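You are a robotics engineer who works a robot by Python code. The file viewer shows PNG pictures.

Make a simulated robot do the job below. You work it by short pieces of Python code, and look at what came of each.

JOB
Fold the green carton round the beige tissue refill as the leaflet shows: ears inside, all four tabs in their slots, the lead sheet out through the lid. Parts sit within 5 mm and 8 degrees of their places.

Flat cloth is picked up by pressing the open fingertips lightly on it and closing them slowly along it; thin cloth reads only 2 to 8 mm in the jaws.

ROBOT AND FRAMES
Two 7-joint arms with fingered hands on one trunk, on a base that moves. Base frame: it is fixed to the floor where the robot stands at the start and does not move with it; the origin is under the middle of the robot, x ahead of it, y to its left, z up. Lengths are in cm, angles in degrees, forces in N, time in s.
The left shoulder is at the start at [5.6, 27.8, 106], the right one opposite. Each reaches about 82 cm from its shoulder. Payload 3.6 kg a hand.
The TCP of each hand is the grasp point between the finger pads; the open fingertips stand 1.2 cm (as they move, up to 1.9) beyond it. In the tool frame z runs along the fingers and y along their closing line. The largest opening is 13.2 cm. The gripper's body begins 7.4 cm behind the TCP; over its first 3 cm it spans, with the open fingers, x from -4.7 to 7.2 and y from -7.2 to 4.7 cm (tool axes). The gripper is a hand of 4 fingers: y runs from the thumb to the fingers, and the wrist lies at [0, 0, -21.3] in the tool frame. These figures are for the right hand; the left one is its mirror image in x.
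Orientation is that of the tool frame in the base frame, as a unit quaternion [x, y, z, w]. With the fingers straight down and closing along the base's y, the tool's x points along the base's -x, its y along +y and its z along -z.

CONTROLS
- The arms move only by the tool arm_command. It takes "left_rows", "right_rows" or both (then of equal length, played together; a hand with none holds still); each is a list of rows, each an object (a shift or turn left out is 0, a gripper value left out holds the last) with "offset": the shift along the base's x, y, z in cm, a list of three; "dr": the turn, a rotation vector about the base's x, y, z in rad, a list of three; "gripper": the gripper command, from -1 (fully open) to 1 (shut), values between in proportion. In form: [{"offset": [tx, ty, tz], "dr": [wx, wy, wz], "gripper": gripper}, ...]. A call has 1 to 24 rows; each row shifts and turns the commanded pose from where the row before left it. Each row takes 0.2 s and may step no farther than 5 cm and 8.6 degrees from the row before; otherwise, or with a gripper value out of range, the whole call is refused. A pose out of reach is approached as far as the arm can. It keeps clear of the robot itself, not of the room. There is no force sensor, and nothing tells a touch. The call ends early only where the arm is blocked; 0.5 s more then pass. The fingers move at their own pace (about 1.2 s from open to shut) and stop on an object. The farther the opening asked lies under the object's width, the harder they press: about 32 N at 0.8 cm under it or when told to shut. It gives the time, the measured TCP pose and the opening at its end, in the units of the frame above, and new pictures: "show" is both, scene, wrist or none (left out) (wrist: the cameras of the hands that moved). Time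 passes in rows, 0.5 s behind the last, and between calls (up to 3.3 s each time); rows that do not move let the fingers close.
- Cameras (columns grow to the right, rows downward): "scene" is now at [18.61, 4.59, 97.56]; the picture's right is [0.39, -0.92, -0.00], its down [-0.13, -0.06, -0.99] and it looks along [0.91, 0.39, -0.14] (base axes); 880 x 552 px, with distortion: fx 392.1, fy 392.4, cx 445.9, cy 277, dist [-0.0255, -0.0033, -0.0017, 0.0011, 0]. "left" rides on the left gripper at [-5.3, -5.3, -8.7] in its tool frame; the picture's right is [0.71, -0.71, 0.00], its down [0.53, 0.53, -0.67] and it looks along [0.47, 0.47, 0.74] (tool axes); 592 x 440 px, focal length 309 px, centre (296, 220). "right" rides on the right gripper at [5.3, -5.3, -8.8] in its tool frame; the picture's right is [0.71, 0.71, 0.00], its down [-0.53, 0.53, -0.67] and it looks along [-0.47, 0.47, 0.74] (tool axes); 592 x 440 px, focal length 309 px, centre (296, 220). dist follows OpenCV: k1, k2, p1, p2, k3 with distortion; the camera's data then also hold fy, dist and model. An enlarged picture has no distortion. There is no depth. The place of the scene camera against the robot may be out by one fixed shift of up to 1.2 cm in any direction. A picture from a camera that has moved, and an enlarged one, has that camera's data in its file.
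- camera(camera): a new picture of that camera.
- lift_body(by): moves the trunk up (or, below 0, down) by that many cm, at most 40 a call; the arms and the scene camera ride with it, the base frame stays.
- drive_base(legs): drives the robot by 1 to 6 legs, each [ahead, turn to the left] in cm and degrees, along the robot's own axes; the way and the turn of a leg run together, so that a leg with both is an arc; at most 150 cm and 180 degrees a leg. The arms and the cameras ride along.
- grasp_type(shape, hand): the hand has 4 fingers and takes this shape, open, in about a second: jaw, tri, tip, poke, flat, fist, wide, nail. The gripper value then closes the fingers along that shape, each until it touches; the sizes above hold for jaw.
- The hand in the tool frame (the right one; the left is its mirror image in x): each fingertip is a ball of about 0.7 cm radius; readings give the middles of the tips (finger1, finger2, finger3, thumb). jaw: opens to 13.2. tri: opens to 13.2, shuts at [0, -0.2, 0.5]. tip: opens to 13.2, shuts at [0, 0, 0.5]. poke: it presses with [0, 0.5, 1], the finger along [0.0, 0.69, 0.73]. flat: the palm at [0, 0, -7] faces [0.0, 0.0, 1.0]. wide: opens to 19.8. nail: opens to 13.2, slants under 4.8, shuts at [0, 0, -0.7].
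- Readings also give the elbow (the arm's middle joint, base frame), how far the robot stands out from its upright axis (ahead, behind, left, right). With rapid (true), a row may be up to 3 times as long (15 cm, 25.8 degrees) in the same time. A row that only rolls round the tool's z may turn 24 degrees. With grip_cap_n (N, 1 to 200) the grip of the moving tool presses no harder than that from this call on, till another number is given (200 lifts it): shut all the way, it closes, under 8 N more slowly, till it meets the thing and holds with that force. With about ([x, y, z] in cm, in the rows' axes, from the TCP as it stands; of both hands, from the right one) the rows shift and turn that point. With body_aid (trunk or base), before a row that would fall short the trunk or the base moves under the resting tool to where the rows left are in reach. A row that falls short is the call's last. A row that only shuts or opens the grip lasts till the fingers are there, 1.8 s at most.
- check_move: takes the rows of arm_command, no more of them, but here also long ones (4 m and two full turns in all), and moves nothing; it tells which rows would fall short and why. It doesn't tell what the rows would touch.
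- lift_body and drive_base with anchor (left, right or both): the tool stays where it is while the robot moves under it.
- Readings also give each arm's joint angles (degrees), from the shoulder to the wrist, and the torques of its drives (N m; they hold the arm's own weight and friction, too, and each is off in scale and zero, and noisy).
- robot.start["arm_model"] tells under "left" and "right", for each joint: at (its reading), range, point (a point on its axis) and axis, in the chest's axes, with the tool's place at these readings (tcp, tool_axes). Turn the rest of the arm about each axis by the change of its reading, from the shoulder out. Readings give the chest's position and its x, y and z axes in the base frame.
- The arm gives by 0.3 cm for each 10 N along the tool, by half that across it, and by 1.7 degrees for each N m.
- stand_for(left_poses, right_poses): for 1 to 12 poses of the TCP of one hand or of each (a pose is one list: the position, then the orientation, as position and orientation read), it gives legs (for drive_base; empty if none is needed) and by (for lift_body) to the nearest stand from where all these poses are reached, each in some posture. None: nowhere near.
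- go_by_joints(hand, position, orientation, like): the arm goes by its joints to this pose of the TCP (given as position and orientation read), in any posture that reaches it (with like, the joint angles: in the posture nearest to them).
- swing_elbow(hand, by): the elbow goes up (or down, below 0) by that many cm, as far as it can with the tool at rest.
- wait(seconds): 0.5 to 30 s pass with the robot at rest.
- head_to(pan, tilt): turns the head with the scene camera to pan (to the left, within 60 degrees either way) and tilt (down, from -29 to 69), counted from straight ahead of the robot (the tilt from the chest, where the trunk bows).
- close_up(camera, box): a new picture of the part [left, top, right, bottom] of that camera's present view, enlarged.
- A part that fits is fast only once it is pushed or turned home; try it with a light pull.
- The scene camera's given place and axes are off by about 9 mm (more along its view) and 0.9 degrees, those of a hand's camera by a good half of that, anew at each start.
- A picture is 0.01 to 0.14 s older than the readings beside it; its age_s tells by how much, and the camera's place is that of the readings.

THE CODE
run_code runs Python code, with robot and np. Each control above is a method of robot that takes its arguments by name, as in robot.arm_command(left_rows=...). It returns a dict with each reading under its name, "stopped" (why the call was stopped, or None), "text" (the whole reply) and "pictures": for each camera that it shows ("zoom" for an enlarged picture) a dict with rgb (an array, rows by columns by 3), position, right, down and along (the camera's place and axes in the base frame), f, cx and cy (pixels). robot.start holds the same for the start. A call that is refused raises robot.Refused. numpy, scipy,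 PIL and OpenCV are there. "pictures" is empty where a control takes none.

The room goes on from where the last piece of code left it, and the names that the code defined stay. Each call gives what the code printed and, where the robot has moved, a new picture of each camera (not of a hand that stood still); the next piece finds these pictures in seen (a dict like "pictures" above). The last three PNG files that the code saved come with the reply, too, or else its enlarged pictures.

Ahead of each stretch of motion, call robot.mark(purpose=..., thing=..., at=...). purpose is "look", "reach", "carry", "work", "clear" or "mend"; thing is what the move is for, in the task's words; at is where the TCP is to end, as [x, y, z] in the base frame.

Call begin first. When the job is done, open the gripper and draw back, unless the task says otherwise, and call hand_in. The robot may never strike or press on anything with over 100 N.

Request:
begin()

```text
The code runs in /workdir/runs/start0.
time_s: 0.0
left_position: [31.01, 33.65, 104.94]
left_orientation: [0.001, 1.0, 0.0, 0.0]
left_grip_width: 13.18
left_shape: jaw
left_fingertips: [[-7.22, -0.03, 0.51], [-0.03, 7.26, 0.53], [7.34, 0.01, 0.55], [-0.09, -7.32, 0.53]]
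left_joint angles: [72.6, 87.3, -24.2, 125.0, -57.4, 115.2, -24.3]
left_joint torques: [7.63, 5.2, 4.46, -2.13, 0.07, -0.03, 0.09]
left_elbow: [18.35, 55.9, 112.71]
right_position: [29.0, 0.88, 113.06]
right_orientation: [0.0, 1.0, 0.0, 0.0]
right_grip_width: 13.22
right_shape: jaw
right_fingertips: [[7.21, -0.01, 0.57], [-0.03, 7.17, 0.48], [-7.23, 0.01, 0.47], [0.06, -7.29, 0.49]]
right_joint angles: [116.9, 24.2, -45.1, 93.1, 117.5, -115.2, 16.5]
right_joint torques: [11.25, 4.7, 4.84, -2.39, 0.09, -0.08, 0.0]
right_elbow: [33.64, -24.02, 121.06]
trunk travel left (down, up): [-32.5, 35.1]
robot x, y, heading: [0.13, 0.1, -0.0]
stands out: [40.7, 25.0, 62.7, 34.0]
chest position: [1.72, 0.06, 104.82]
chest axes: [[0.9969, 0.0, -0.0787], [0.0, 1.0, -0.0001], [0.0787, 0.0001, 0.9969]]
head pan, tilt: [23.0, 8.3]
at 0 s; pictures: scene, right, left
```

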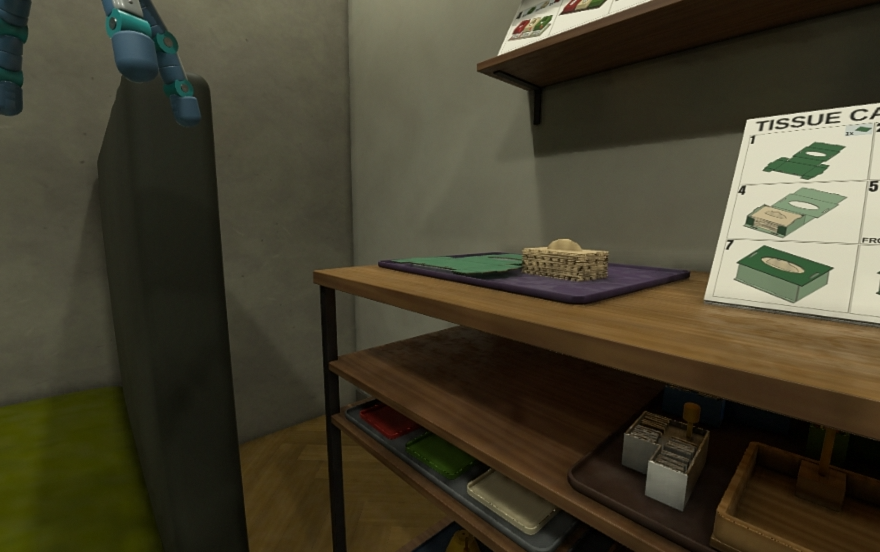

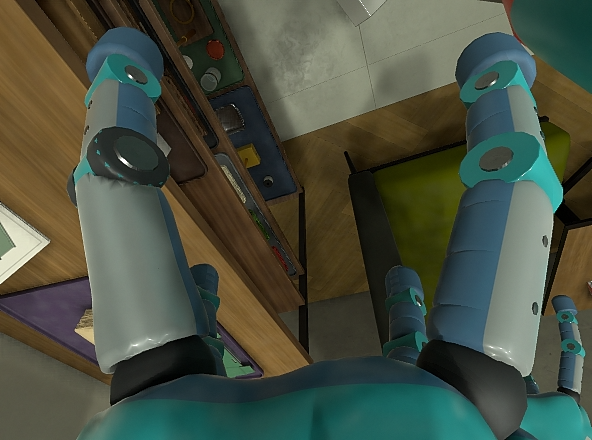

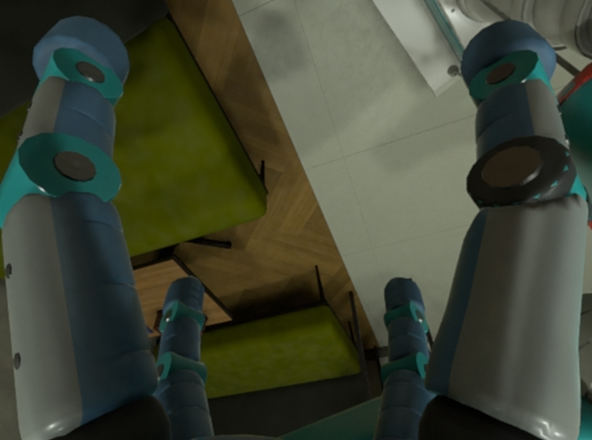

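```python
print({k:v for k,v in robot.start.items() if k not in('pictures','text')})
p=robot.start['pictures']['scene']
print({k:v for k,v in p.items() if k!='rgb'})
r=robot.close_up(camera='scene',box=[680,90,880,330])
r=robot.close_up(camera='scene',box=[370,200,700,330])
```

```text
{'stopped': None, 'time_s': 0.0, 'left_position': [31.01, 33.65, 104.94], 'left_orientation': [0.001, 1.0, 0.0, 0.0], 'left_grip_width': 13.18, 'left_shape': 'jaw', 'left_fingertips': [[-7.22, -0.03, 0.51], [-0.03, 7.26, 0.53], [7.34, 0.01, 0.55], [-0.09, -7.32, 0.53]], 'left_joint angles': [72.6, 87.3, -24.2, 125.0, -57.4, 115.2, -24.3], 'left_joint torques': [7.63, 5.2, 4.46, -2.13, 0.07, -0.03, 0.09], 'left_elbow': [18.35, 55.9, 112.71], 'right_position': [29.0, 0.88, 113.06], 'right_orientation': [0.0, 1.0, 0.0, 0.0], 'right_grip_width': 13.22, 'right_shape': 'jaw', 'right_fingertips': [[7.21, -0.01, 0.57], [-0.03, 7.17, 0.48], [-7.23, 0.01, 0.47], [0.06, -7.29, 0.49]], 'right_joint angles': [116.9, 24.2, -45.1, 93.1, 117.5, -115.2, 16.5], 'right_joint torques': [11.25, 4.7, 4.84, -2.39, 0.09, -0.08, 0.0], 'right_elbow': [33.64, -24.02, 121.06], 'trunk travel left (down, up)': [-32.5, 35.1], 'robot x, y, heading': [0.13, 0.1, -0.0], 'stands out': [40.7, 25.0, 62.7, 34.0], 'chest position': [1.72, 0.06, 104.82], 'chest axes': [[0.9969, 0.0, -0.0787], [0.0, 1.0, -0.0001], [0.0787, 0.0001, 0.9969]], 'head pan, tilt': [23.0, 8.3], 'arm_model': {'left': {'at': [72.62, 87.28, -24.15, 125.0, -57.39, 115.23, -24.27], 'range': [[-66.0, 170.0], [-23.0, 147.0], [-147.0, 147.0], [2.0, 144.0], [-164.0, 164.0], [-115.0, 115.0], [-172.0, 172.0]], 'point': [[1.9, 21.45, 0.15], [3.82, 27.84, 1.49], [6.86, 36.53, 3.19], [15.82, 55.76, 9.13], [20.77, 49.78, 14.89], [27.38, 33.64, 23.78], [27.81, 33.64,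 18.3]], 'axis': [[0.0002, -0.9553, -0.2956], [0.298, -0.2821, 0.9119], [-0.3249, -0.9283, -0.181], [0.6971, -0.1057, -0.7092], [-0.3372, 0.8245, -0.4543], [0.9087, 0.4113, 0.072], [-0.079, 0.0, 0.9969]], 'slides': [False, False, False, False, False, False, False], 'tcp': [29.06, 33.64, 2.56], 'tool_axes': [[-0.9969, -0.0002, -0.079], [-0.0002, 1.0, 0.0], [0.079, 0.0, -0.9969]]}, 'right': {'at': [116.88, 24.17, -45.13, 93.1, 117.51, -115.21, 16.52], 'range': [[-66.0, 170.0], [-23.0, 147.0], [-147.0, 147.0], [2.0, 144.0], [-164.0, 164.0], [-115.0, 115.0], [-172.0, 172.0]], 'point': [[1.9, -21.46, 0.14], [3.7, -27.4, 2.93], [11.98, -27.25, 7.29], [30.6, -24.35, 18.71], [30.46, -16.18, 23.86], [24.78, 0.81, 31.78], [25.22, 0.81, 26.3]], 'axis': [[-0.0002, -0.9554, 0.2955], [0.4528, -0.2635, -0.8518], [0.885, 0.0165, 0.4653], [-0.3975, -0.4937, 0.7734], [-0.29, 0.8673, 0.4046], [0.9557, 0.2844, 0.0755], [0.0786, 0.0002, -0.9969]], 'slides': [False, False, False, False, False, False, False], 'tcp': [26.46, 0.81, 10.56], 'tool_axes': [[-0.9969, 0.0, -0.0786], [0.0, 1.0, 0.0002], [0.0786, 0.0002, -0.9969]]}}}
{'position': array([18.61,  4.59, 97.56]), 'right': array([ 3.909e-01, -9.204e-01, -3.000e-04]), 'down': array([-0.1331, -0.0563, -0.9895]), 'along': array([ 0.9108,  0.3868, -0.1445]), 'f': 392.1, 'cx': 445.9, 'cy': 277.0, 'fy': 392.4, 'dist': array([-0.0255, -0.0033, -0.0017,  0.0011,  0.    ]), 'model': 'radial', 'age_s': 0.045}
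at 0 s; pictures: 002_zoom.png, 003_zoom.png
```

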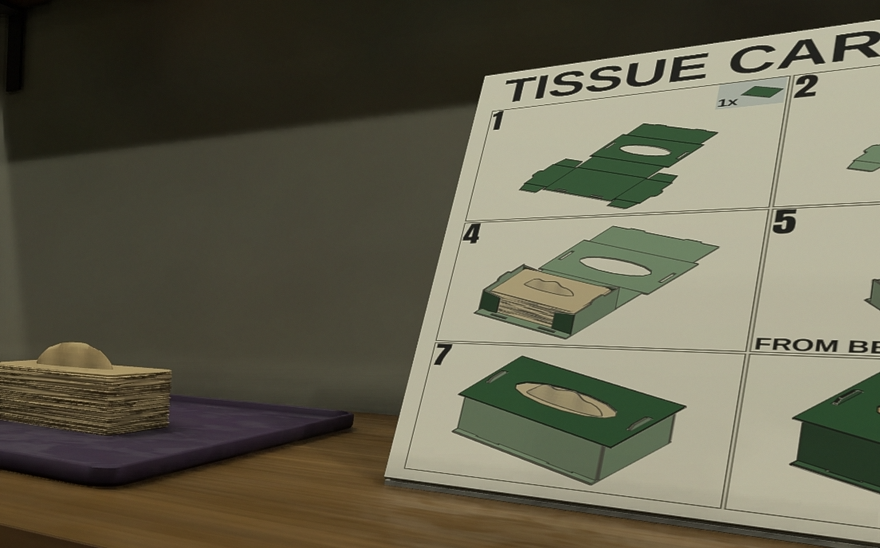

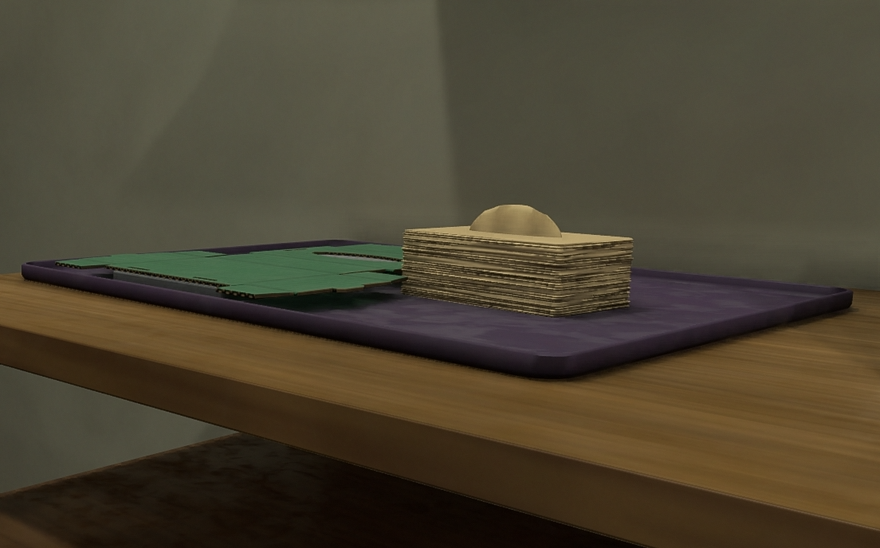

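```python
robot.mark(purpose='look',thing='leaflet',at=[29,0.9,113])
r=robot.head_to(pan=-12,tilt=8)
print(r['text'])
```

```text
time_s: 1.4
left_position: [31.02, 33.58, 104.79]
left_orientation: [0.001, 1.0, 0.0, -0.001]
left_grip_width: 13.18
left_shape: jaw
left_fingertips: [[-7.22, -0.03, 0.51], [-0.03, 7.26, 0.53], [7.34, 0.01, 0.55], [-0.09, -7.32, 0.53]]
left_joint angles: [72.5, 87.3, -24.2, 125.1, -57.4, 115.2, -24.2]
left_joint torques: [7.88, 5.92, 5.03, -2.42, 0.08, 0.01, 0.09]
left_elbow: [18.35, 55.9, 112.71]
right_position: [28.99, 0.85, 113.02]
right_orientation: [0.0, 1.0, 0.0, -0.001]
right_grip_width: 13.22
right_shape: jaw
right_fingertips: [[7.21, -0.01, 0.57], [-0.03, 7.17, 0.48], [-7.23, 0.01, 0.47], [0.06, -7.29, 0.49]]
right_joint angles: [116.8, 24.2, -45.1, 93.2, 117.5, -115.2, 16.6]
right_joint torques: [11.5, 4.04, 4.51, -2.4, 0.09, -0.09, -0.07]
right_elbow: [33.83, -24.26, 121.0]
trunk travel left (down, up): [-32.5, 35.1]
robot x, y, heading: [0.13, 0.1, -0.0]
stands out: [40.7, 25.0, 62.7, 34.0]
chest position: [1.72, 0.06, 104.82]
chest axes: [[0.9969, 0.0, -0.0787], [0.0, 1.0, -0.0001], [0.0787, 0.0, 0.9969]]
head pan, tilt: [-11.9, 8.1]
at 1 s; pictures: scene
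```

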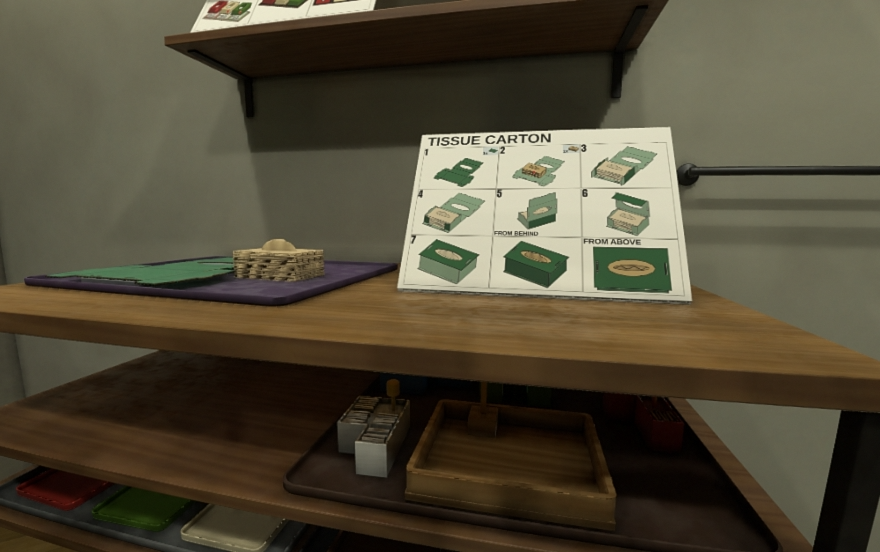

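```python
from PIL import Image
def zoom(box,name=None,cam='scene'):
    r=robot.close_up(camera=cam,box=list(map(int,box)))
    p=r['pictures']['zoom']
    if name: Image.fromarray(p['rgb']).save(name)
    return p
S1=seen['scene']
z=zoom([390,120,700,305],'a.png')
z=zoom([410,140,550,228],'b.png')
z=zoom([540,140,690,234],'c.png')
```

```text
at 1 s; pictures: a.png, b.png, c.png
```

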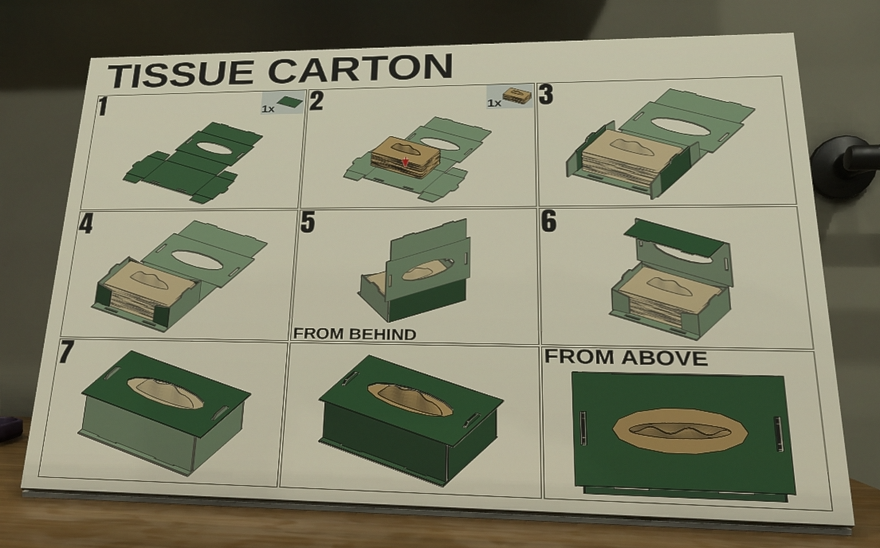

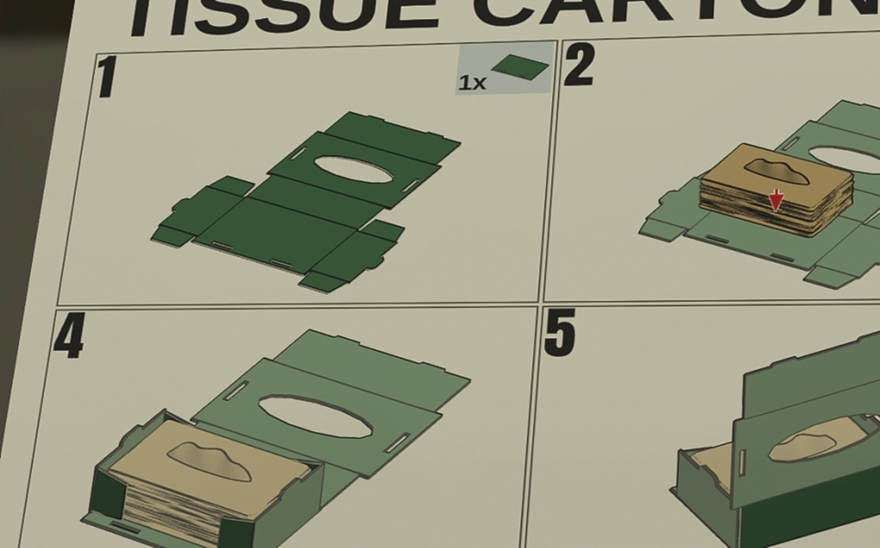

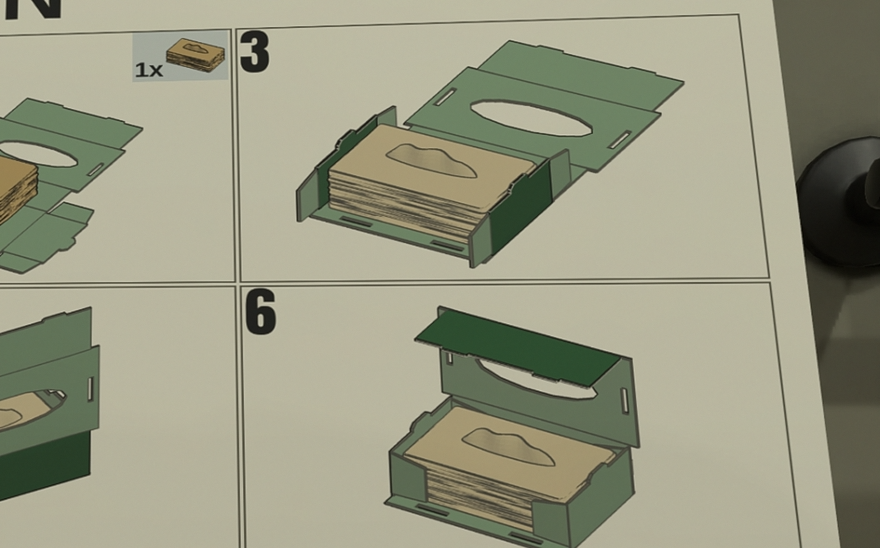

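```python
z=zoom([405,185,500,245],'a.png')
z=zoom([490,185,590,245],'b.png')
z=zoom([400,232,500,292],'c.png')
```

```text
at 1 s; pictures: a.png, b.png, c.png
```

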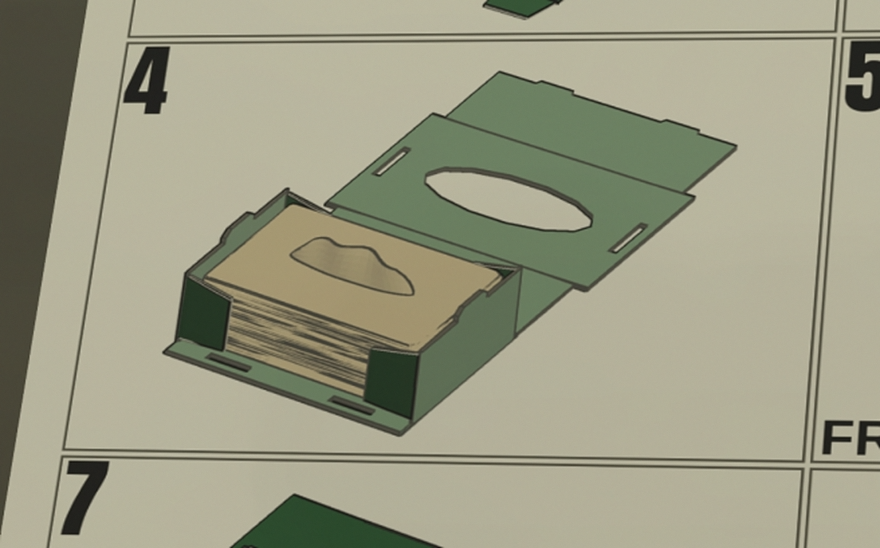

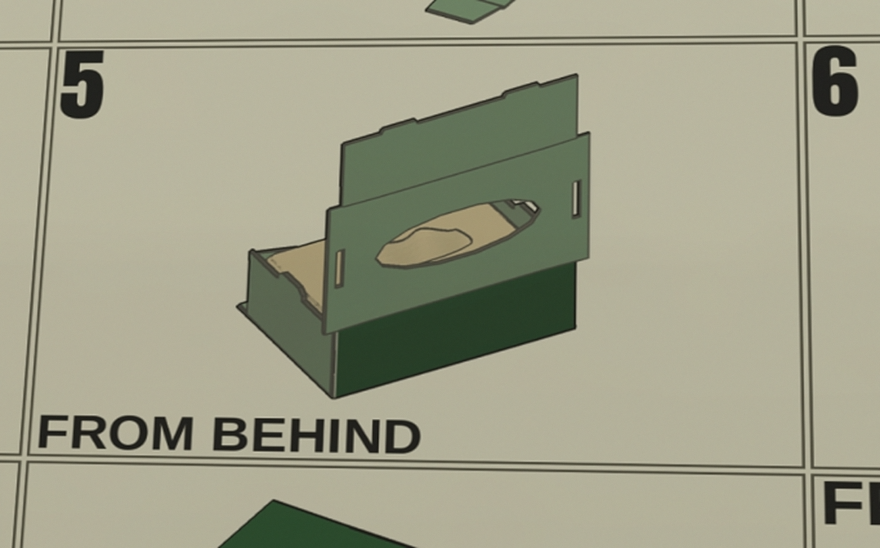

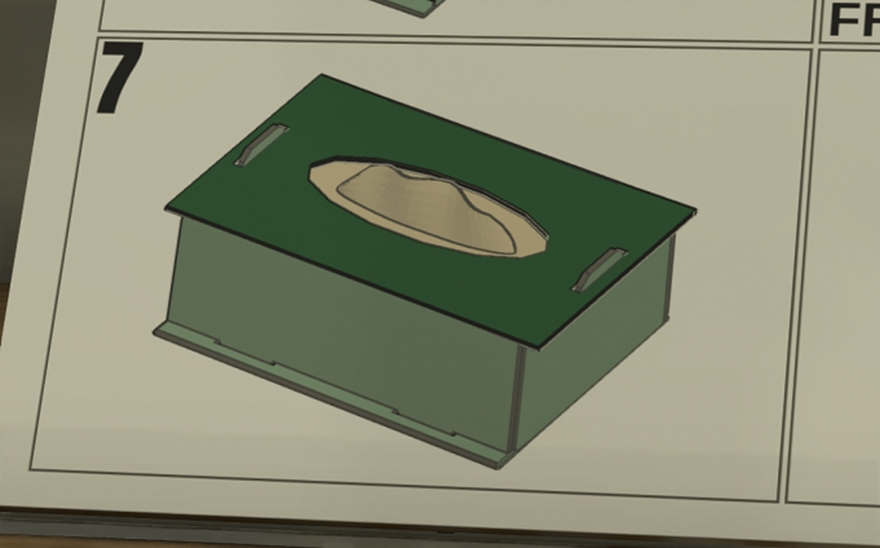

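```python
z=zoom([490,232,590,295],'a.png')
z=zoom([580,235,680,298],'b.png')
z=zoom([420,145,495,192],'c.png')
```

```text
at 1 s; pictures: a.png, b.png, c.png
```

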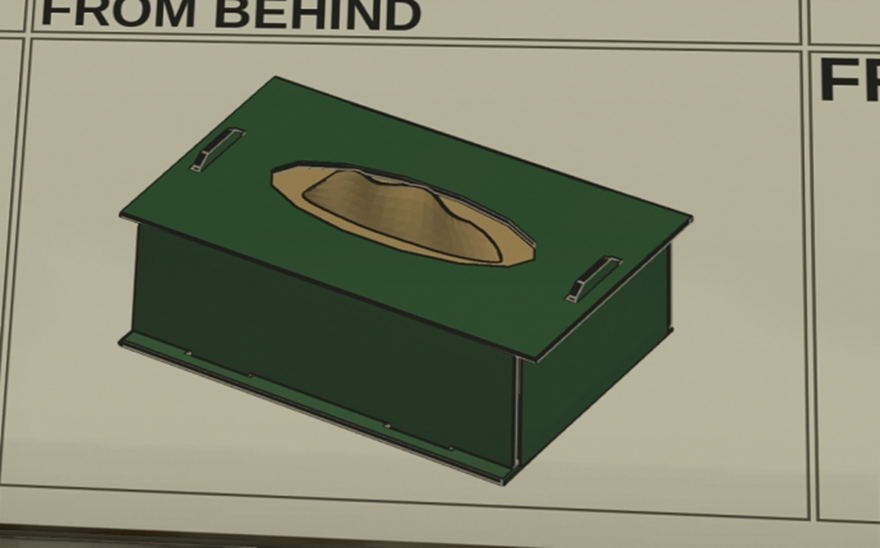

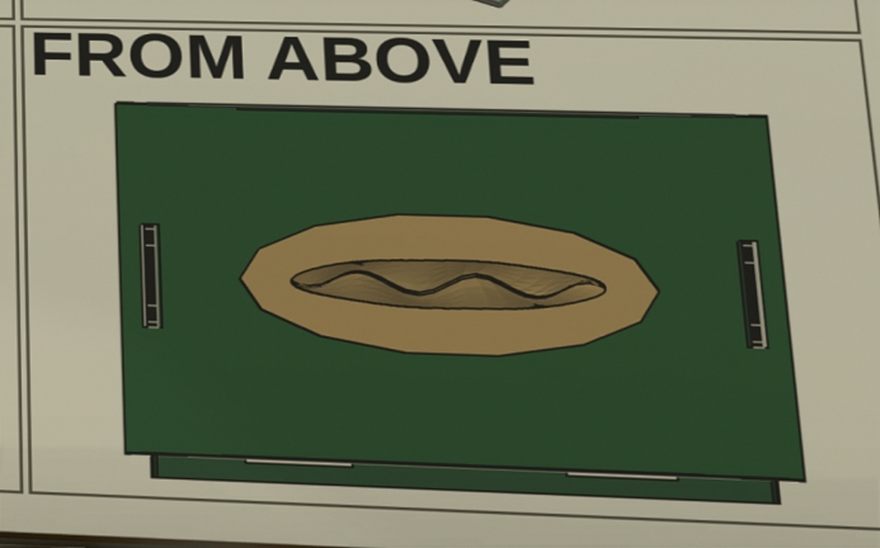

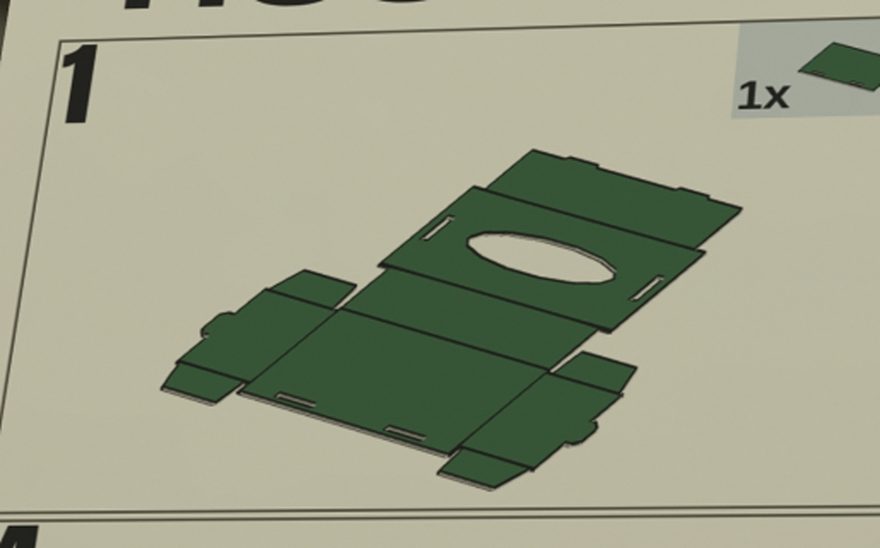

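```python
import cv2
from scipy.spatial.transform import Rotation as Rot
S0=robot.start['pictures']['scene']
def ray(p,u,v):
    f=p['f']; fy=p.get('fy',f)
    if 'dist' in p and p['dist'] is not None and np.any(p['dist']):
        K=np.array([[f,0,p['cx']],[0,fy,p['cy']],[0,0,1.]])
        x,y=cv2.undistortPoints(np.array([[[u,v]]],float),K,np.array(p['dist'],float))[0,0]
    else:
        x,y=(u-p['cx'])/f,(v-p['cy'])/fy
    d=np.array(p['along'])+x*np.array(p['right'])+y*np.array(p['down'])
    return np.array(p['position'],float),d/np.linalg.norm(d)
def onz(p,u,v,z):
    o,d=ray(p,u,v); return o+d*(z-o[2])/d[2]
def proj(p,X):
    X=np.atleast_2d(np.array(X,float))-p['position']
    c=np.c_[X@p['right'],X@p['down'],X@p['along']]
    f=p['f']; fy=p.get('fy',f)
    K=np.array([[f,0,p['cx']],[0,fy,p['cy']],[0,0,1.]])
    dist=np.array(p['dist'],float) if p.get('dist') is not None else np.zeros(5)
    return cv2.projectPoints(c,np.zeros(3),np.zeros(3),K,dist)[0][:,0]
def tri(*obs):
    A=np.zeros((3,3));b=np.zeros(3);R=[]
    for p,u,v in obs:
        o,d=ray(p,u,v);M=np.eye(3)-np.outer(d,d);A+=M;b+=M@o;R.append((o,M))
    X=np.linalg.solve(A,b)
    return X,[round(float(np.linalg.norm(M@(X-o))),2) for o,M in R]
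np.set_printoptions(precision=2,suppress=True)
Z1a=zoom([0,215,240,345],'a.png')
Z1b=zoom([200,215,420,345],'b.png')
robot.mark(purpose='look',thing='green carton',at=[29,0.9,141])
r=robot.lift_body(by=28)
r=robot.head_to(pan=10,tilt=32)
print(r['text'])
```

```text
time_s: 6.5
left_position: [30.99, 33.72, 132.84]
left_orientation: [0.001, 1.0, 0.0, -0.001]
left_grip_width: 13.18
left_shape: jaw
left_fingertips: [[-7.22, -0.03, 0.51], [-0.03, 7.26, 0.53], [7.34, 0.01, 0.55], [-0.09, -7.32, 0.53]]
left_joint angles: [71.4, 84.2, -28.5, 122.2, -60.0, 115.5, -25.8]
left_joint torques: [8.93, 4.79, 4.84, -1.88, 0.07, 0.05, 0.09]
left_elbow: [17.43, 55.26, 140.56]
right_position: [29.02, 0.78, 141.07]
right_orientation: [0.0, 1.0, 0.0, -0.001]
right_grip_width: 13.22
right_shape: jaw
right_fingertips: [[7.21, -0.01, 0.57], [-0.03, 7.17, 0.48], [-7.23, 0.01, 0.47], [0.06, -7.29, 0.49]]
right_joint angles: [112.5, 23.4, -46.0, 90.4, 116.2, -115.3, 12.8]
right_joint torques: [11.18, 4.9, 4.26, -2.52, 0.08, -0.13, 0.02]
right_elbow: [32.02, -24.85, 148.67]
trunk travel left (down, up): [-60.5, 7.1]
robot x, y, heading: [0.13, 0.1, -0.0]
stands out: [39.0, 25.0, 62.3, 34.1]
chest position: [0.11, 0.06, 132.57]
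chest axes: [[1.0, 0.0, -0.0021], [0.0, 1.0, -0.0001], [0.0021, 0.0001, 1.0]]
head pan, tilt: [9.9, 32.0]
at 7 s; pictures: scene, right, left, a.png, b.png
```

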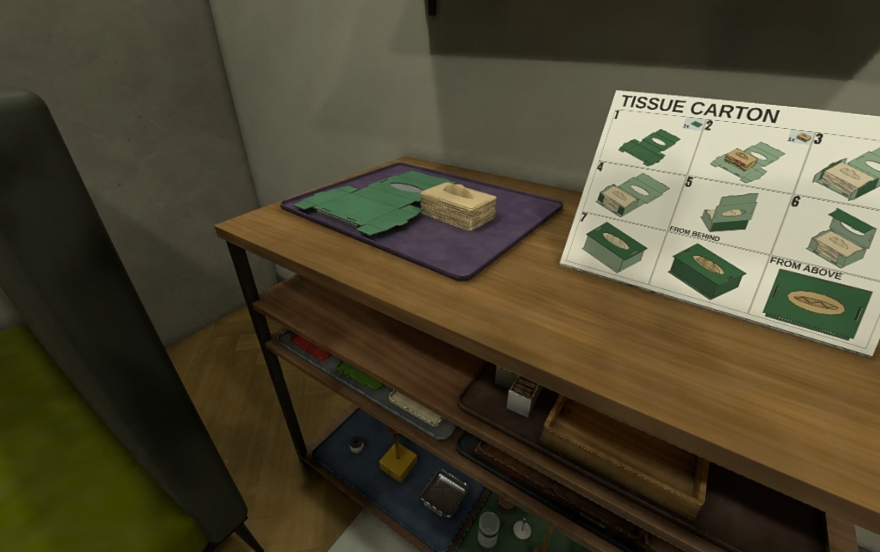

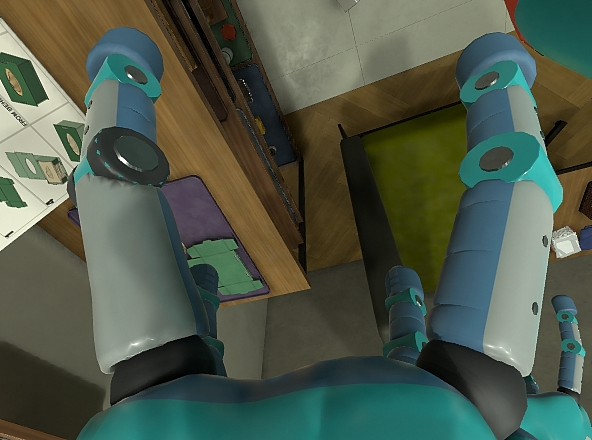

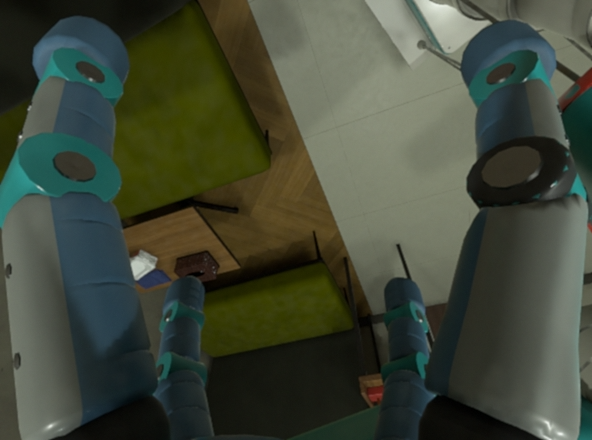

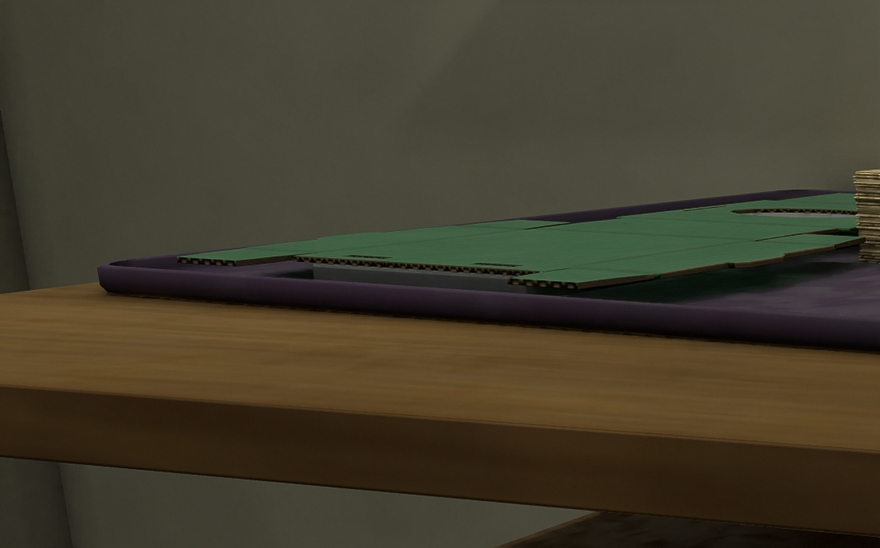

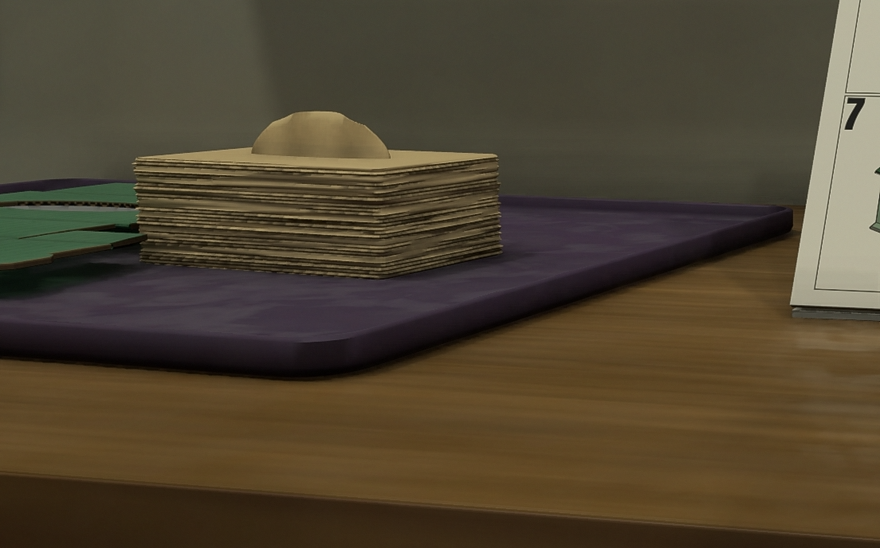

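```python
S2=seen['scene']; R2=seen['right']; L2=seen['left']
print({k:v for k,v in S2.items() if k!='rgb'})
Z2a=zoom([270,145,520,290],'a.png')
# table front-left top corner
print('table corner',tri((S0,313,272),(S2,215,226)))
print('leaflet bl',tri((S0,705,300),(S1,398,289),(S2,560,263)))
print('leaflet tl',tri((S0,747,119),(S1,421,134),(S2,615,91)))
print('tray fr',tri((S0,580,297),(S1,278,299),(S2,464,277)))
print('refill top corner',tri((S0,585,254),(S1,295,254),(S2,472,209)))
```

```text
{'position': array([ 18.48,   1.91, 121.07]), 'right': array([ 0.17, -0.99, -0.  ]), 'down': array([-0.52, -0.09, -0.85]), 'along': array([ 0.83,  0.15, -0.53]), 'f': 392.1, 'cx': 445.9, 'cy': 277.0, 'fy': 392.4, 'dist': array([-0.03, -0.  , -0.  ,  0.  ,  0.  ]), 'model': 'radial', 'age_s': 0.021}
table corner (array([84.32, 63.41, 86.45]), [0.19, 0.19])
leaflet bl (array([80.01, -7.56, 86.93]), [0.14, 0.14, 0.07])
leaflet tl (array([ 92.45, -13.33, 112.95]), [0.29, 0.26, 0.03])
tray fr (array([71.15,  8.21, 87.79]), [0.19, 0.18, 0.07])
refill top corner (array([89.43,  9.  , 91.93]), [0.26, 0.15, 0.19])
at 7 s; pictures: a.png
```

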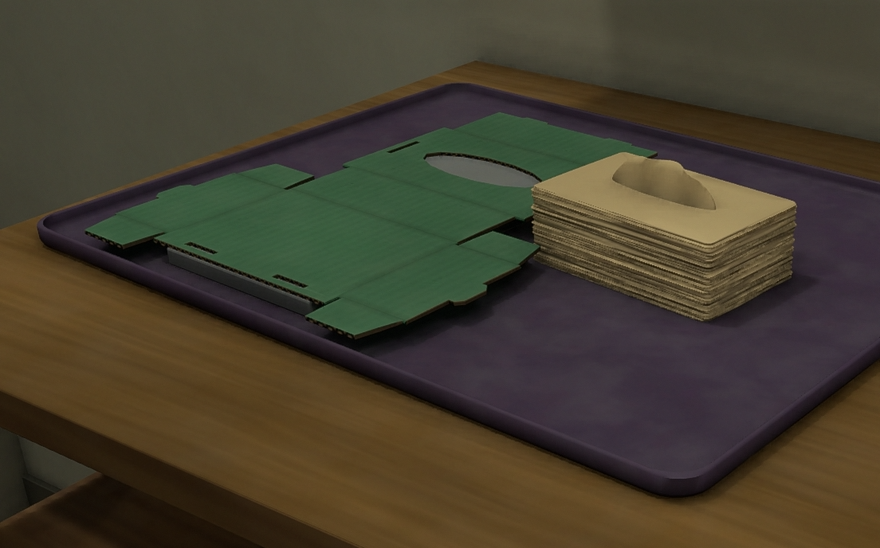

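```python
for n,(u,v) in dict(FL=(215,226),Fm=(500,345),FR=(878,504),BL=(405,156)).items(): print(n,onz(S2,u,v,86.5))
for n,(u,v) in dict(tFL=(38,222),tFR=(690,492),tBL=(450,83)).items(): print(n,onz(Z2a,u,v,87.8))
for n,(u,v) in dict(bFL=(153,238),bFR=(322,303),earFL=(85,232),earFR=(353,336),topL=(497,112),lidL=(343,165),earBL=(277,164),earBR=(541,246)).items(): print(n,onz(Z2a,u,v,88.5))
for n,(u,v) in dict(a=(531,186),b=(625,152),c=(797,203),d=(708,244)).items(): print(n,onz(Z2a,u,v,92))
# sofa
print('sofa foot',onz(S2,262,551,0), tri((S2,247,518),(R2,345,140)))
print('sofa top', tri((S2,35,92),(S0,205,77)))
for (u,v) in [(270,168),(180,0),(130,222)]: print('seat',onz(L2,u,v,45))
print('leg',onz(S2,305,470,0))
Image.fromarray(R2['rgb']).resize((1184,880),Image.LANCZOS).save('b.png')
```

```text
FL [84.32 63.14 86.5 ]
Fm [57.59  1.6  86.5 ]
FR [ 41.92 -32.77  86.5 ]
BL [143.93  37.44  86.5 ]
tFL [95.98 54.26 87.8 ]
tFR [70.55  7.82 87.8 ]
tBL [131.7   36.49  87.8 ]
bFL [93.08 44.65 88.5 ]
bFR [85.66 30.8  88.5 ]
earFL [93.28 49.34 88.5 ]
earFR [81.9  27.65 88.5 ]
topL [122.17  29.9   88.5 ]
lidL [108.17  37.59  88.5 ]
earBL [107.57  42.29  88.5 ]
earBR [95.98 20.44 88.5 ]
a [96.84 21.15 92.  ]
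b [104.09  16.57  92.  ]
c [96.72  4.97 92.  ]
d [89.52  9.41 92.  ]
sofa foot [58.52 60.89  0.  ] (array([51.38, 50.24, 36.47]), [0.62, 0.62])
sofa top (array([ 56.04,  55.01, 116.27]), [0.08, 0.08])
seat [-0.29 78.45 45.  ]
seat [49.61 57.15 45.  ]
seat [ 23.82 140.33  45.  ]
leg [83.33 60.2   0.  ]
at 7 s; pictures: b.png
```

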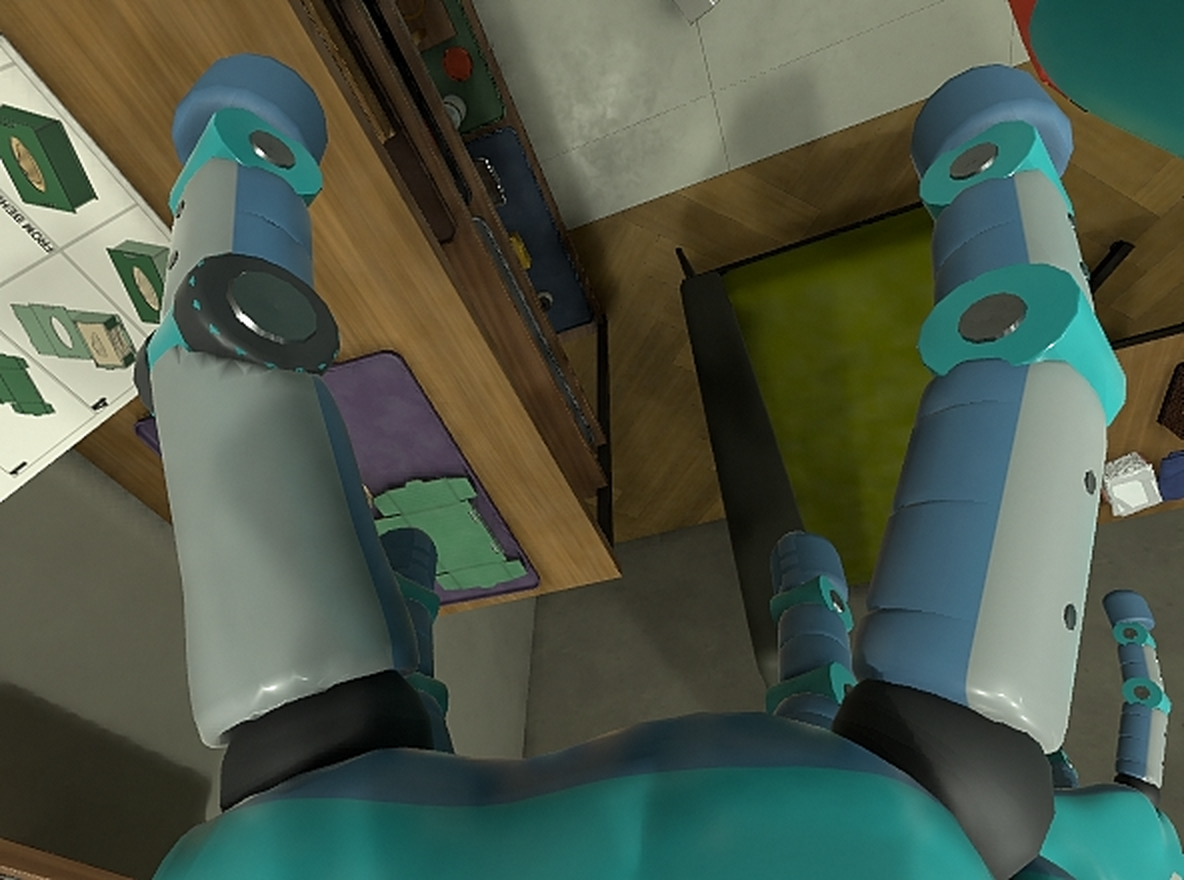

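```python
robot.mark(purpose='look',thing='floor between bench and table',at=[29,0.8,141])
r=robot.head_to(pan=40,tilt=66)
S3=r['pictures']['scene']
z=zoom([330,0,592,190],'a.png','left')
```

```text
at 8 s; pictures: scene, a.png
```

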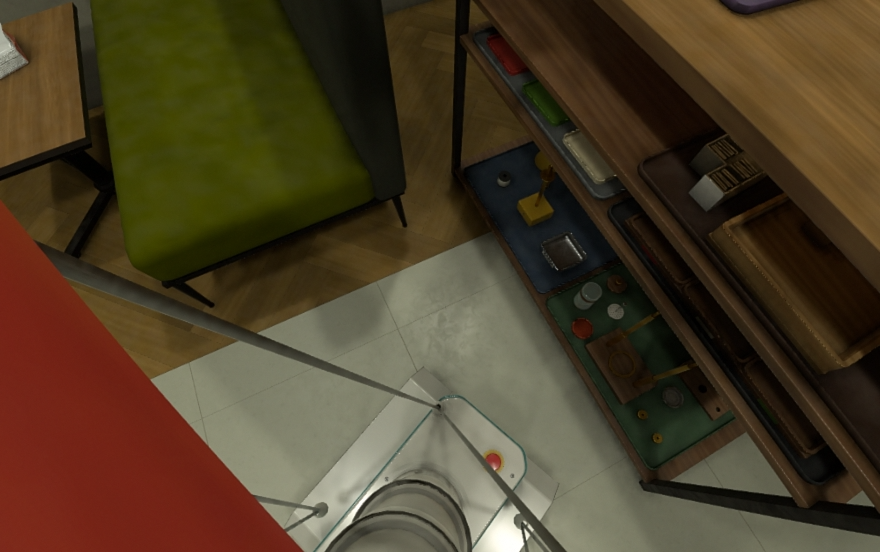

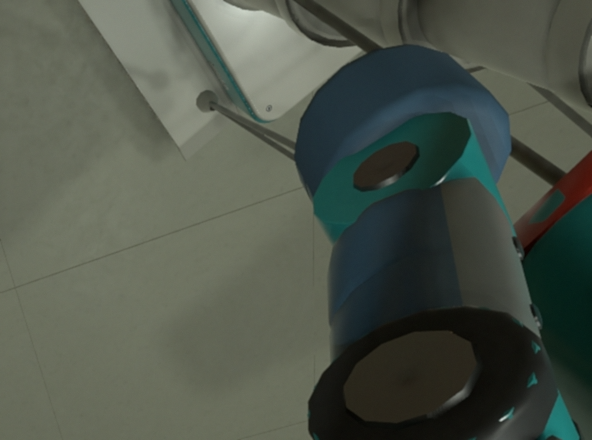

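```python
th=np.radians(-23.9); nT=np.array([np.cos(th),np.sin(th),0]); tT=np.array([-np.sin(th),np.cos(th),0])
def uv(X): return np.array([X@nT,X@tT,X[2]])
for z in (3,10,20):
  print(z,[onz(S3,u,v,z) for u,v in [(422,367),(558,485)]], onz(L2,330+185*262/592,160*262/592,z))
print(tri((S3,422,367),(R2,347,12)))
for n,(u,v) in dict(f1=(405,226),f2=(213,305),tl=(456,176),tr=(643,486)).items(): print(n,onz(S3,u,v,0),uv(onz(S3,u,v,0)))
print('bench corner',uv(tri((S3,405,192),(S2,247,518))[0]),tri((S3,405,192),(S2,247,518)))
print('seat',uv(onz(S3,130,265,45)),uv(onz(S3,370,182,45)))
print('top',uv(tri((S2,35,92),(S0,205,77))[0]))
print('shelf')
print(uv(tri((S0,477,66),(S1,165,39))[0]))
```

```text
3 [array([25.17, 23.7 ,  3.  ]), array([ 24.76, -22.99,   3.  ])] [-26.63  22.33   3.  ]
10 [array([24.41, 22.5 , 10.  ]), array([ 24.02, -21.29,  10.  ])] [-23.44  22.63  10.  ]
20 [array([23.32, 20.79, 20.  ]), array([ 22.97, -18.85,  20.  ])] [-18.88  23.07  20.  ]
(array([23.54, 21.23, 18.3 ]), [0.15, 0.15])
f1 [57.78 60.33  0.  ] [28.38 78.56  0.  ]
f2 [-2.59 87.57  0.  ] [-37.85  79.01   0.  ]
tl [85.3  60.32  0.  ] [53.55 89.71  0.  ]
tr [ 39.14 -41.3    0.  ] [ 52.52 -21.9    0.  ]
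bench corner [28.23 71.94 27.74] (array([54.95, 54.33, 27.74]), [0.17, 0.17])
seat [-32.92  68.11  45.  ] [18.81 65.36 45.  ]
top [ 28.95  73.   116.27]
shelf
[ 92.59  83.07 136.2 ]
at 8 s; pictures: none, as the robot has not moved
```

```python
from scipy.optimize import least_squares
AM=robot.start['arm_model']
def fk(hand,q,full=False):
    m=AM[hand]; R=np.eye(3); t=np.zeros(3); pts=[]
    for i in range(7):
        p=np.array(m['point'][i]); a=np.array(m['axis'][i]); a=a/np.linalg.norm(a)
        pts.append(R@p+t)
        Ri=Rot.from_rotvec(a*np.radians(q[i]-m['at'][i])).as_matrix()
        t=R@(p-Ri@p)+t; R=R@Ri
    T=np.array(m['tool_axes']).T
    if full: return R@np.array(m['tcp'])+t,R@T,np.array(pts)
    return R@np.array(m['tcp'])+t,R@T
for h in('left','right'):
    p,R=fk(h,r[h+'_joint angles']); C=np.array(r['chest axes']).T
    print(C@p+r['chest position'],r[h+'_position'])
    P=np.array(AM[h]['point']); print(np.linalg.norm(P[3]-P[1]),np.linalg.norm(P[5]-P[3]))
    qs=np.array(AM[h]['at']); 
    for e in (2,10,20,30,45):
        qs[3]=e; pts=fk(h,qs,True)[2]; print(e,np.linalg.norm(pts[5]-pts[1]),end='; ')
    print(fk(h,np.zeros(7),True))
# heights of the blank
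print(tri((Z1a,295,257),(Z2a,153,238)),tri((Z1a,537,272),(Z2a,322,303)),tri((Z1a,580,283),(Z2a,353,335)),tri((Z1a,177,256),(Z2a,85,232)))
print('refill',tri((Z1b,135,157),(Z2a,531,186)),tri((Z1b,382,168),(Z2a,708,244)),tri((Z1b,498,155),(Z2a,797,203)),tri((Z1b,385,278),(Z2a,705,320)))
```

```text
[ 30.82  33.64 132.99] [30.99, 33.72, 132.85]
31.335219801367277 28.940464750933078
2 60.08469585355998; 10 60.27274805281101; 20 60.09555966561409; 30 59.46173984219626; 45 57.6663770861226; (array([  1.97,  28.26, -81.13]), array([[ 0.,  1.,  0.],
       [ 1., -0.,  0.],
       [ 0.,  0., -1.]]), array([[  1.9 ,  21.45,   0.15],
       [  1.89,  28.26,   0.15],
       [  1.9 ,  28.26,  -9.22],
       [  4.84,  28.26, -31.05],
       [  1.93,  28.26, -40.27],
       [  1.95,  28.26, -59.85],
       [  1.96,  28.26, -65.34]]))
[ 28.91   0.84 141.2 ] [29.03, 0.76, 141.09]
31.335617115352942 28.94344312620736
2 60.08885719473961; 10 60.27622243110623; 20 60.09815049621045; 30 59.46342582080816; 45 57.66668088749565; (array([  1.96, -28.28, -81.15]), array([[ 0.,  1.,  0.],
       [ 1., -0.,  0.],
       [ 0.,  0., -1.]]), array([[  1.9 , -21.46,   0.14],
       [  1.9 , -28.26,   0.13],
       [  1.91, -28.27,  -9.23],
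       [  4.85, -28.27, -31.06],
       [  1.94, -28.28, -40.28],
       [  1.95, -28.28, -59.86],
       [  1.95, -28.28, -65.36]]))
(array([92.12, 44.08, 88.93]), [0.01, 0.01]) (array([84.85, 30.48, 88.88]), [0.03, 0.03]) (array([81.54, 27.41, 88.78]), [0.08, 0.08]) (array([91.73, 48.39, 89.16]), [0.03, 0.03])
refill (array([96.02, 20.87, 92.33]), [0.07, 0.07]) (array([89.22,  9.23, 92.16]), [0.15, 0.15]) (array([96.23,  4.96, 92.18]), [0.0, 0.0]) (array([89.65,  9.36, 87.34]), [0.08, 0.08])
at 8 s; pictures: none, as the robot has not moved
```

```python
def show(r,keys=('time_s','stopped','left_position','left_orientation','left_grip_width','left_joint angles','left_elbow','right_position','right_orientation','right_grip_width','right_joint angles','right_elbow')):
    for k in keys: print(k,r.get(k))
robot.mark(purpose='reach',thing='green carton',at=[70,36,133])
r=robot.drive_base(legs=[[0,60],[25,0]])
print(r['text'])
S4=r['pictures']['scene']
x,y,h=r['robot x, y, heading']; print(uv(np.array([x,y,0])),h+23.9)
```

```text
time_s: 13.1
left_position: [1.55, 64.21, 132.77]
left_orientation: [-0.502, 0.865, -0.001, -0.001]
left_grip_width: 13.18
left_shape: jaw
left_fingertips: [[-7.22, -0.03, 0.51], [-0.03, 7.26, 0.53], [7.34, 0.01, 0.55], [-0.09, -7.32, 0.53]]
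left_joint angles: [71.3, 84.2, -28.5, 122.0, -60.1, 115.6, -26.1]
left_joint torques: [8.55, 5.6, 4.89, -1.88, 0.13, 0.05, 0.16]
left_elbow: [-23.75, 63.08, 140.5]
right_position: [29.08, 46.1, 140.93]
right_orientation: [-0.501, 0.865, 0.0, 0.0]
right_grip_width: 13.22
right_shape: jaw
right_fingertips: [[7.21, -0.01, 0.57], [-0.03, 7.17, 0.48], [-7.23, 0.01, 0.47], [0.06, -7.29, 0.49]]
right_joint angles: [112.6, 23.3, -46.0, 90.1, 116.1, -115.4, 12.6]
right_joint torques: [11.36, 4.86, 4.6, -2.24, 0.12, -0.05, -0.01]
right_elbow: [52.39, 35.85, 149.18]
trunk travel left (down, up): [-60.3, 7.3]
robot x, y, heading: [15.25, 20.21, 60.0]
stands out: [39.1, 25.3, 62.3, 34.1]
chest position: [15.43, 20.66, 132.74]
chest axes: [[0.497, 0.8677, -0.0021], [-0.8677, 0.497, 0.0002], [0.0012, 0.0017, 1.0]]
head pan, tilt: [39.9, 66.1]
[ 5.75 24.66  0.  ] 83.9
at 13 s; pictures: scene, right, left
```

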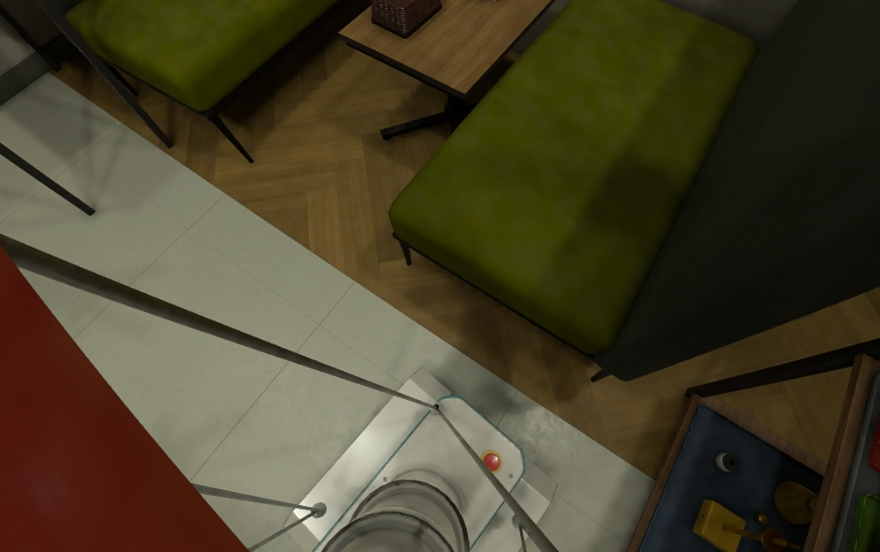

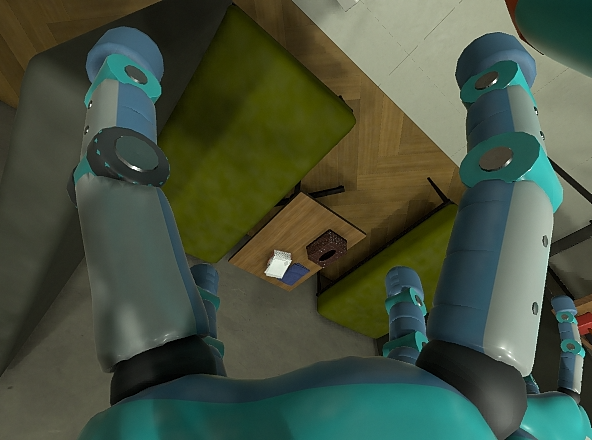

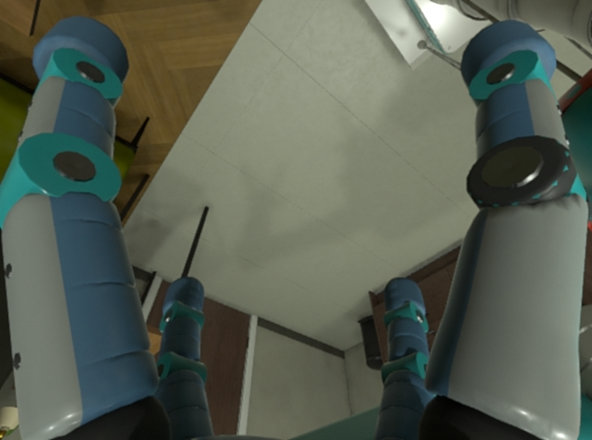

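```python
for n,o in dict(foot1=((S3,405,226),(S4,591,380)),foot2=((S3,213,305),(S4,410,264)),legtop=((S3,394,198),(S4,606,372)),backcorner=((S3,405,192),(S4,629,380)),tleg=((S3,456,176),(S4,690,394)),seatc=((S3,163,283),(S4,394,233))).items():
    X,e=tri(*o); print(n,uv(X),e)
for z in (16,18,20): print([uv(onz(S4,u,v,z)) for u,v in [(422,367),(558,485),(437,408)]])
```

```text
foot1 [27.02 75.87  4.07] [0.72, 0.72]
foot2 [-36.55  76.55   4.05] [0.35, 0.35]
legtop [24.33 71.85 26.51] [0.72, 0.72]
backcorner [28.74 73.06 25.96] [0.1, 0.1]
tleg [53.03 89.25  0.41] [0.35, 0.35]
seatc [-36.3   72.84  28.8 ] [0.35, 0.35]
[array([-13.13,  50.76,  16.  ]), array([27.91, 46.15, 16.  ]), array([-4.37, 44.71, 16.  ])]
[array([-12.82,  50.51,  18.  ]), array([27.4, 46. , 18. ]), array([-4.23, 44.58, 18.  ])]
[array([-12.5 ,  50.26,  20.  ]), array([26.9 , 45.84, 20.  ]), array([-4.09, 44.45, 20.  ])]
at 13 s; pictures: none, as the robot has not moved
```

```python
r=robot.drive_base(legs=[[2,0],[19.5*np.radians(44),-44]])
S5=r['pictures']['scene']
x,y,h=r['robot x, y, heading']; print(r['stopped'],uv(np.array([x,y,0])),h+23.9, uv(np.array(r['chest position'])))
print([uv(onz(S5,u,v,18)) for u,v in [(422,367),(558,485)]])
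```

```text
stopped in leg 2: the robot was blocked; the commanded pose is now the measured one [ 9.97 39.92  0.  ] 42.3 [ 10.57  40.32 132.63]
[array([13.57, 71.48, 18.  ]), array([40.43, 41.22, 18.  ])]
at 18 s; pictures: scene, right, left
```

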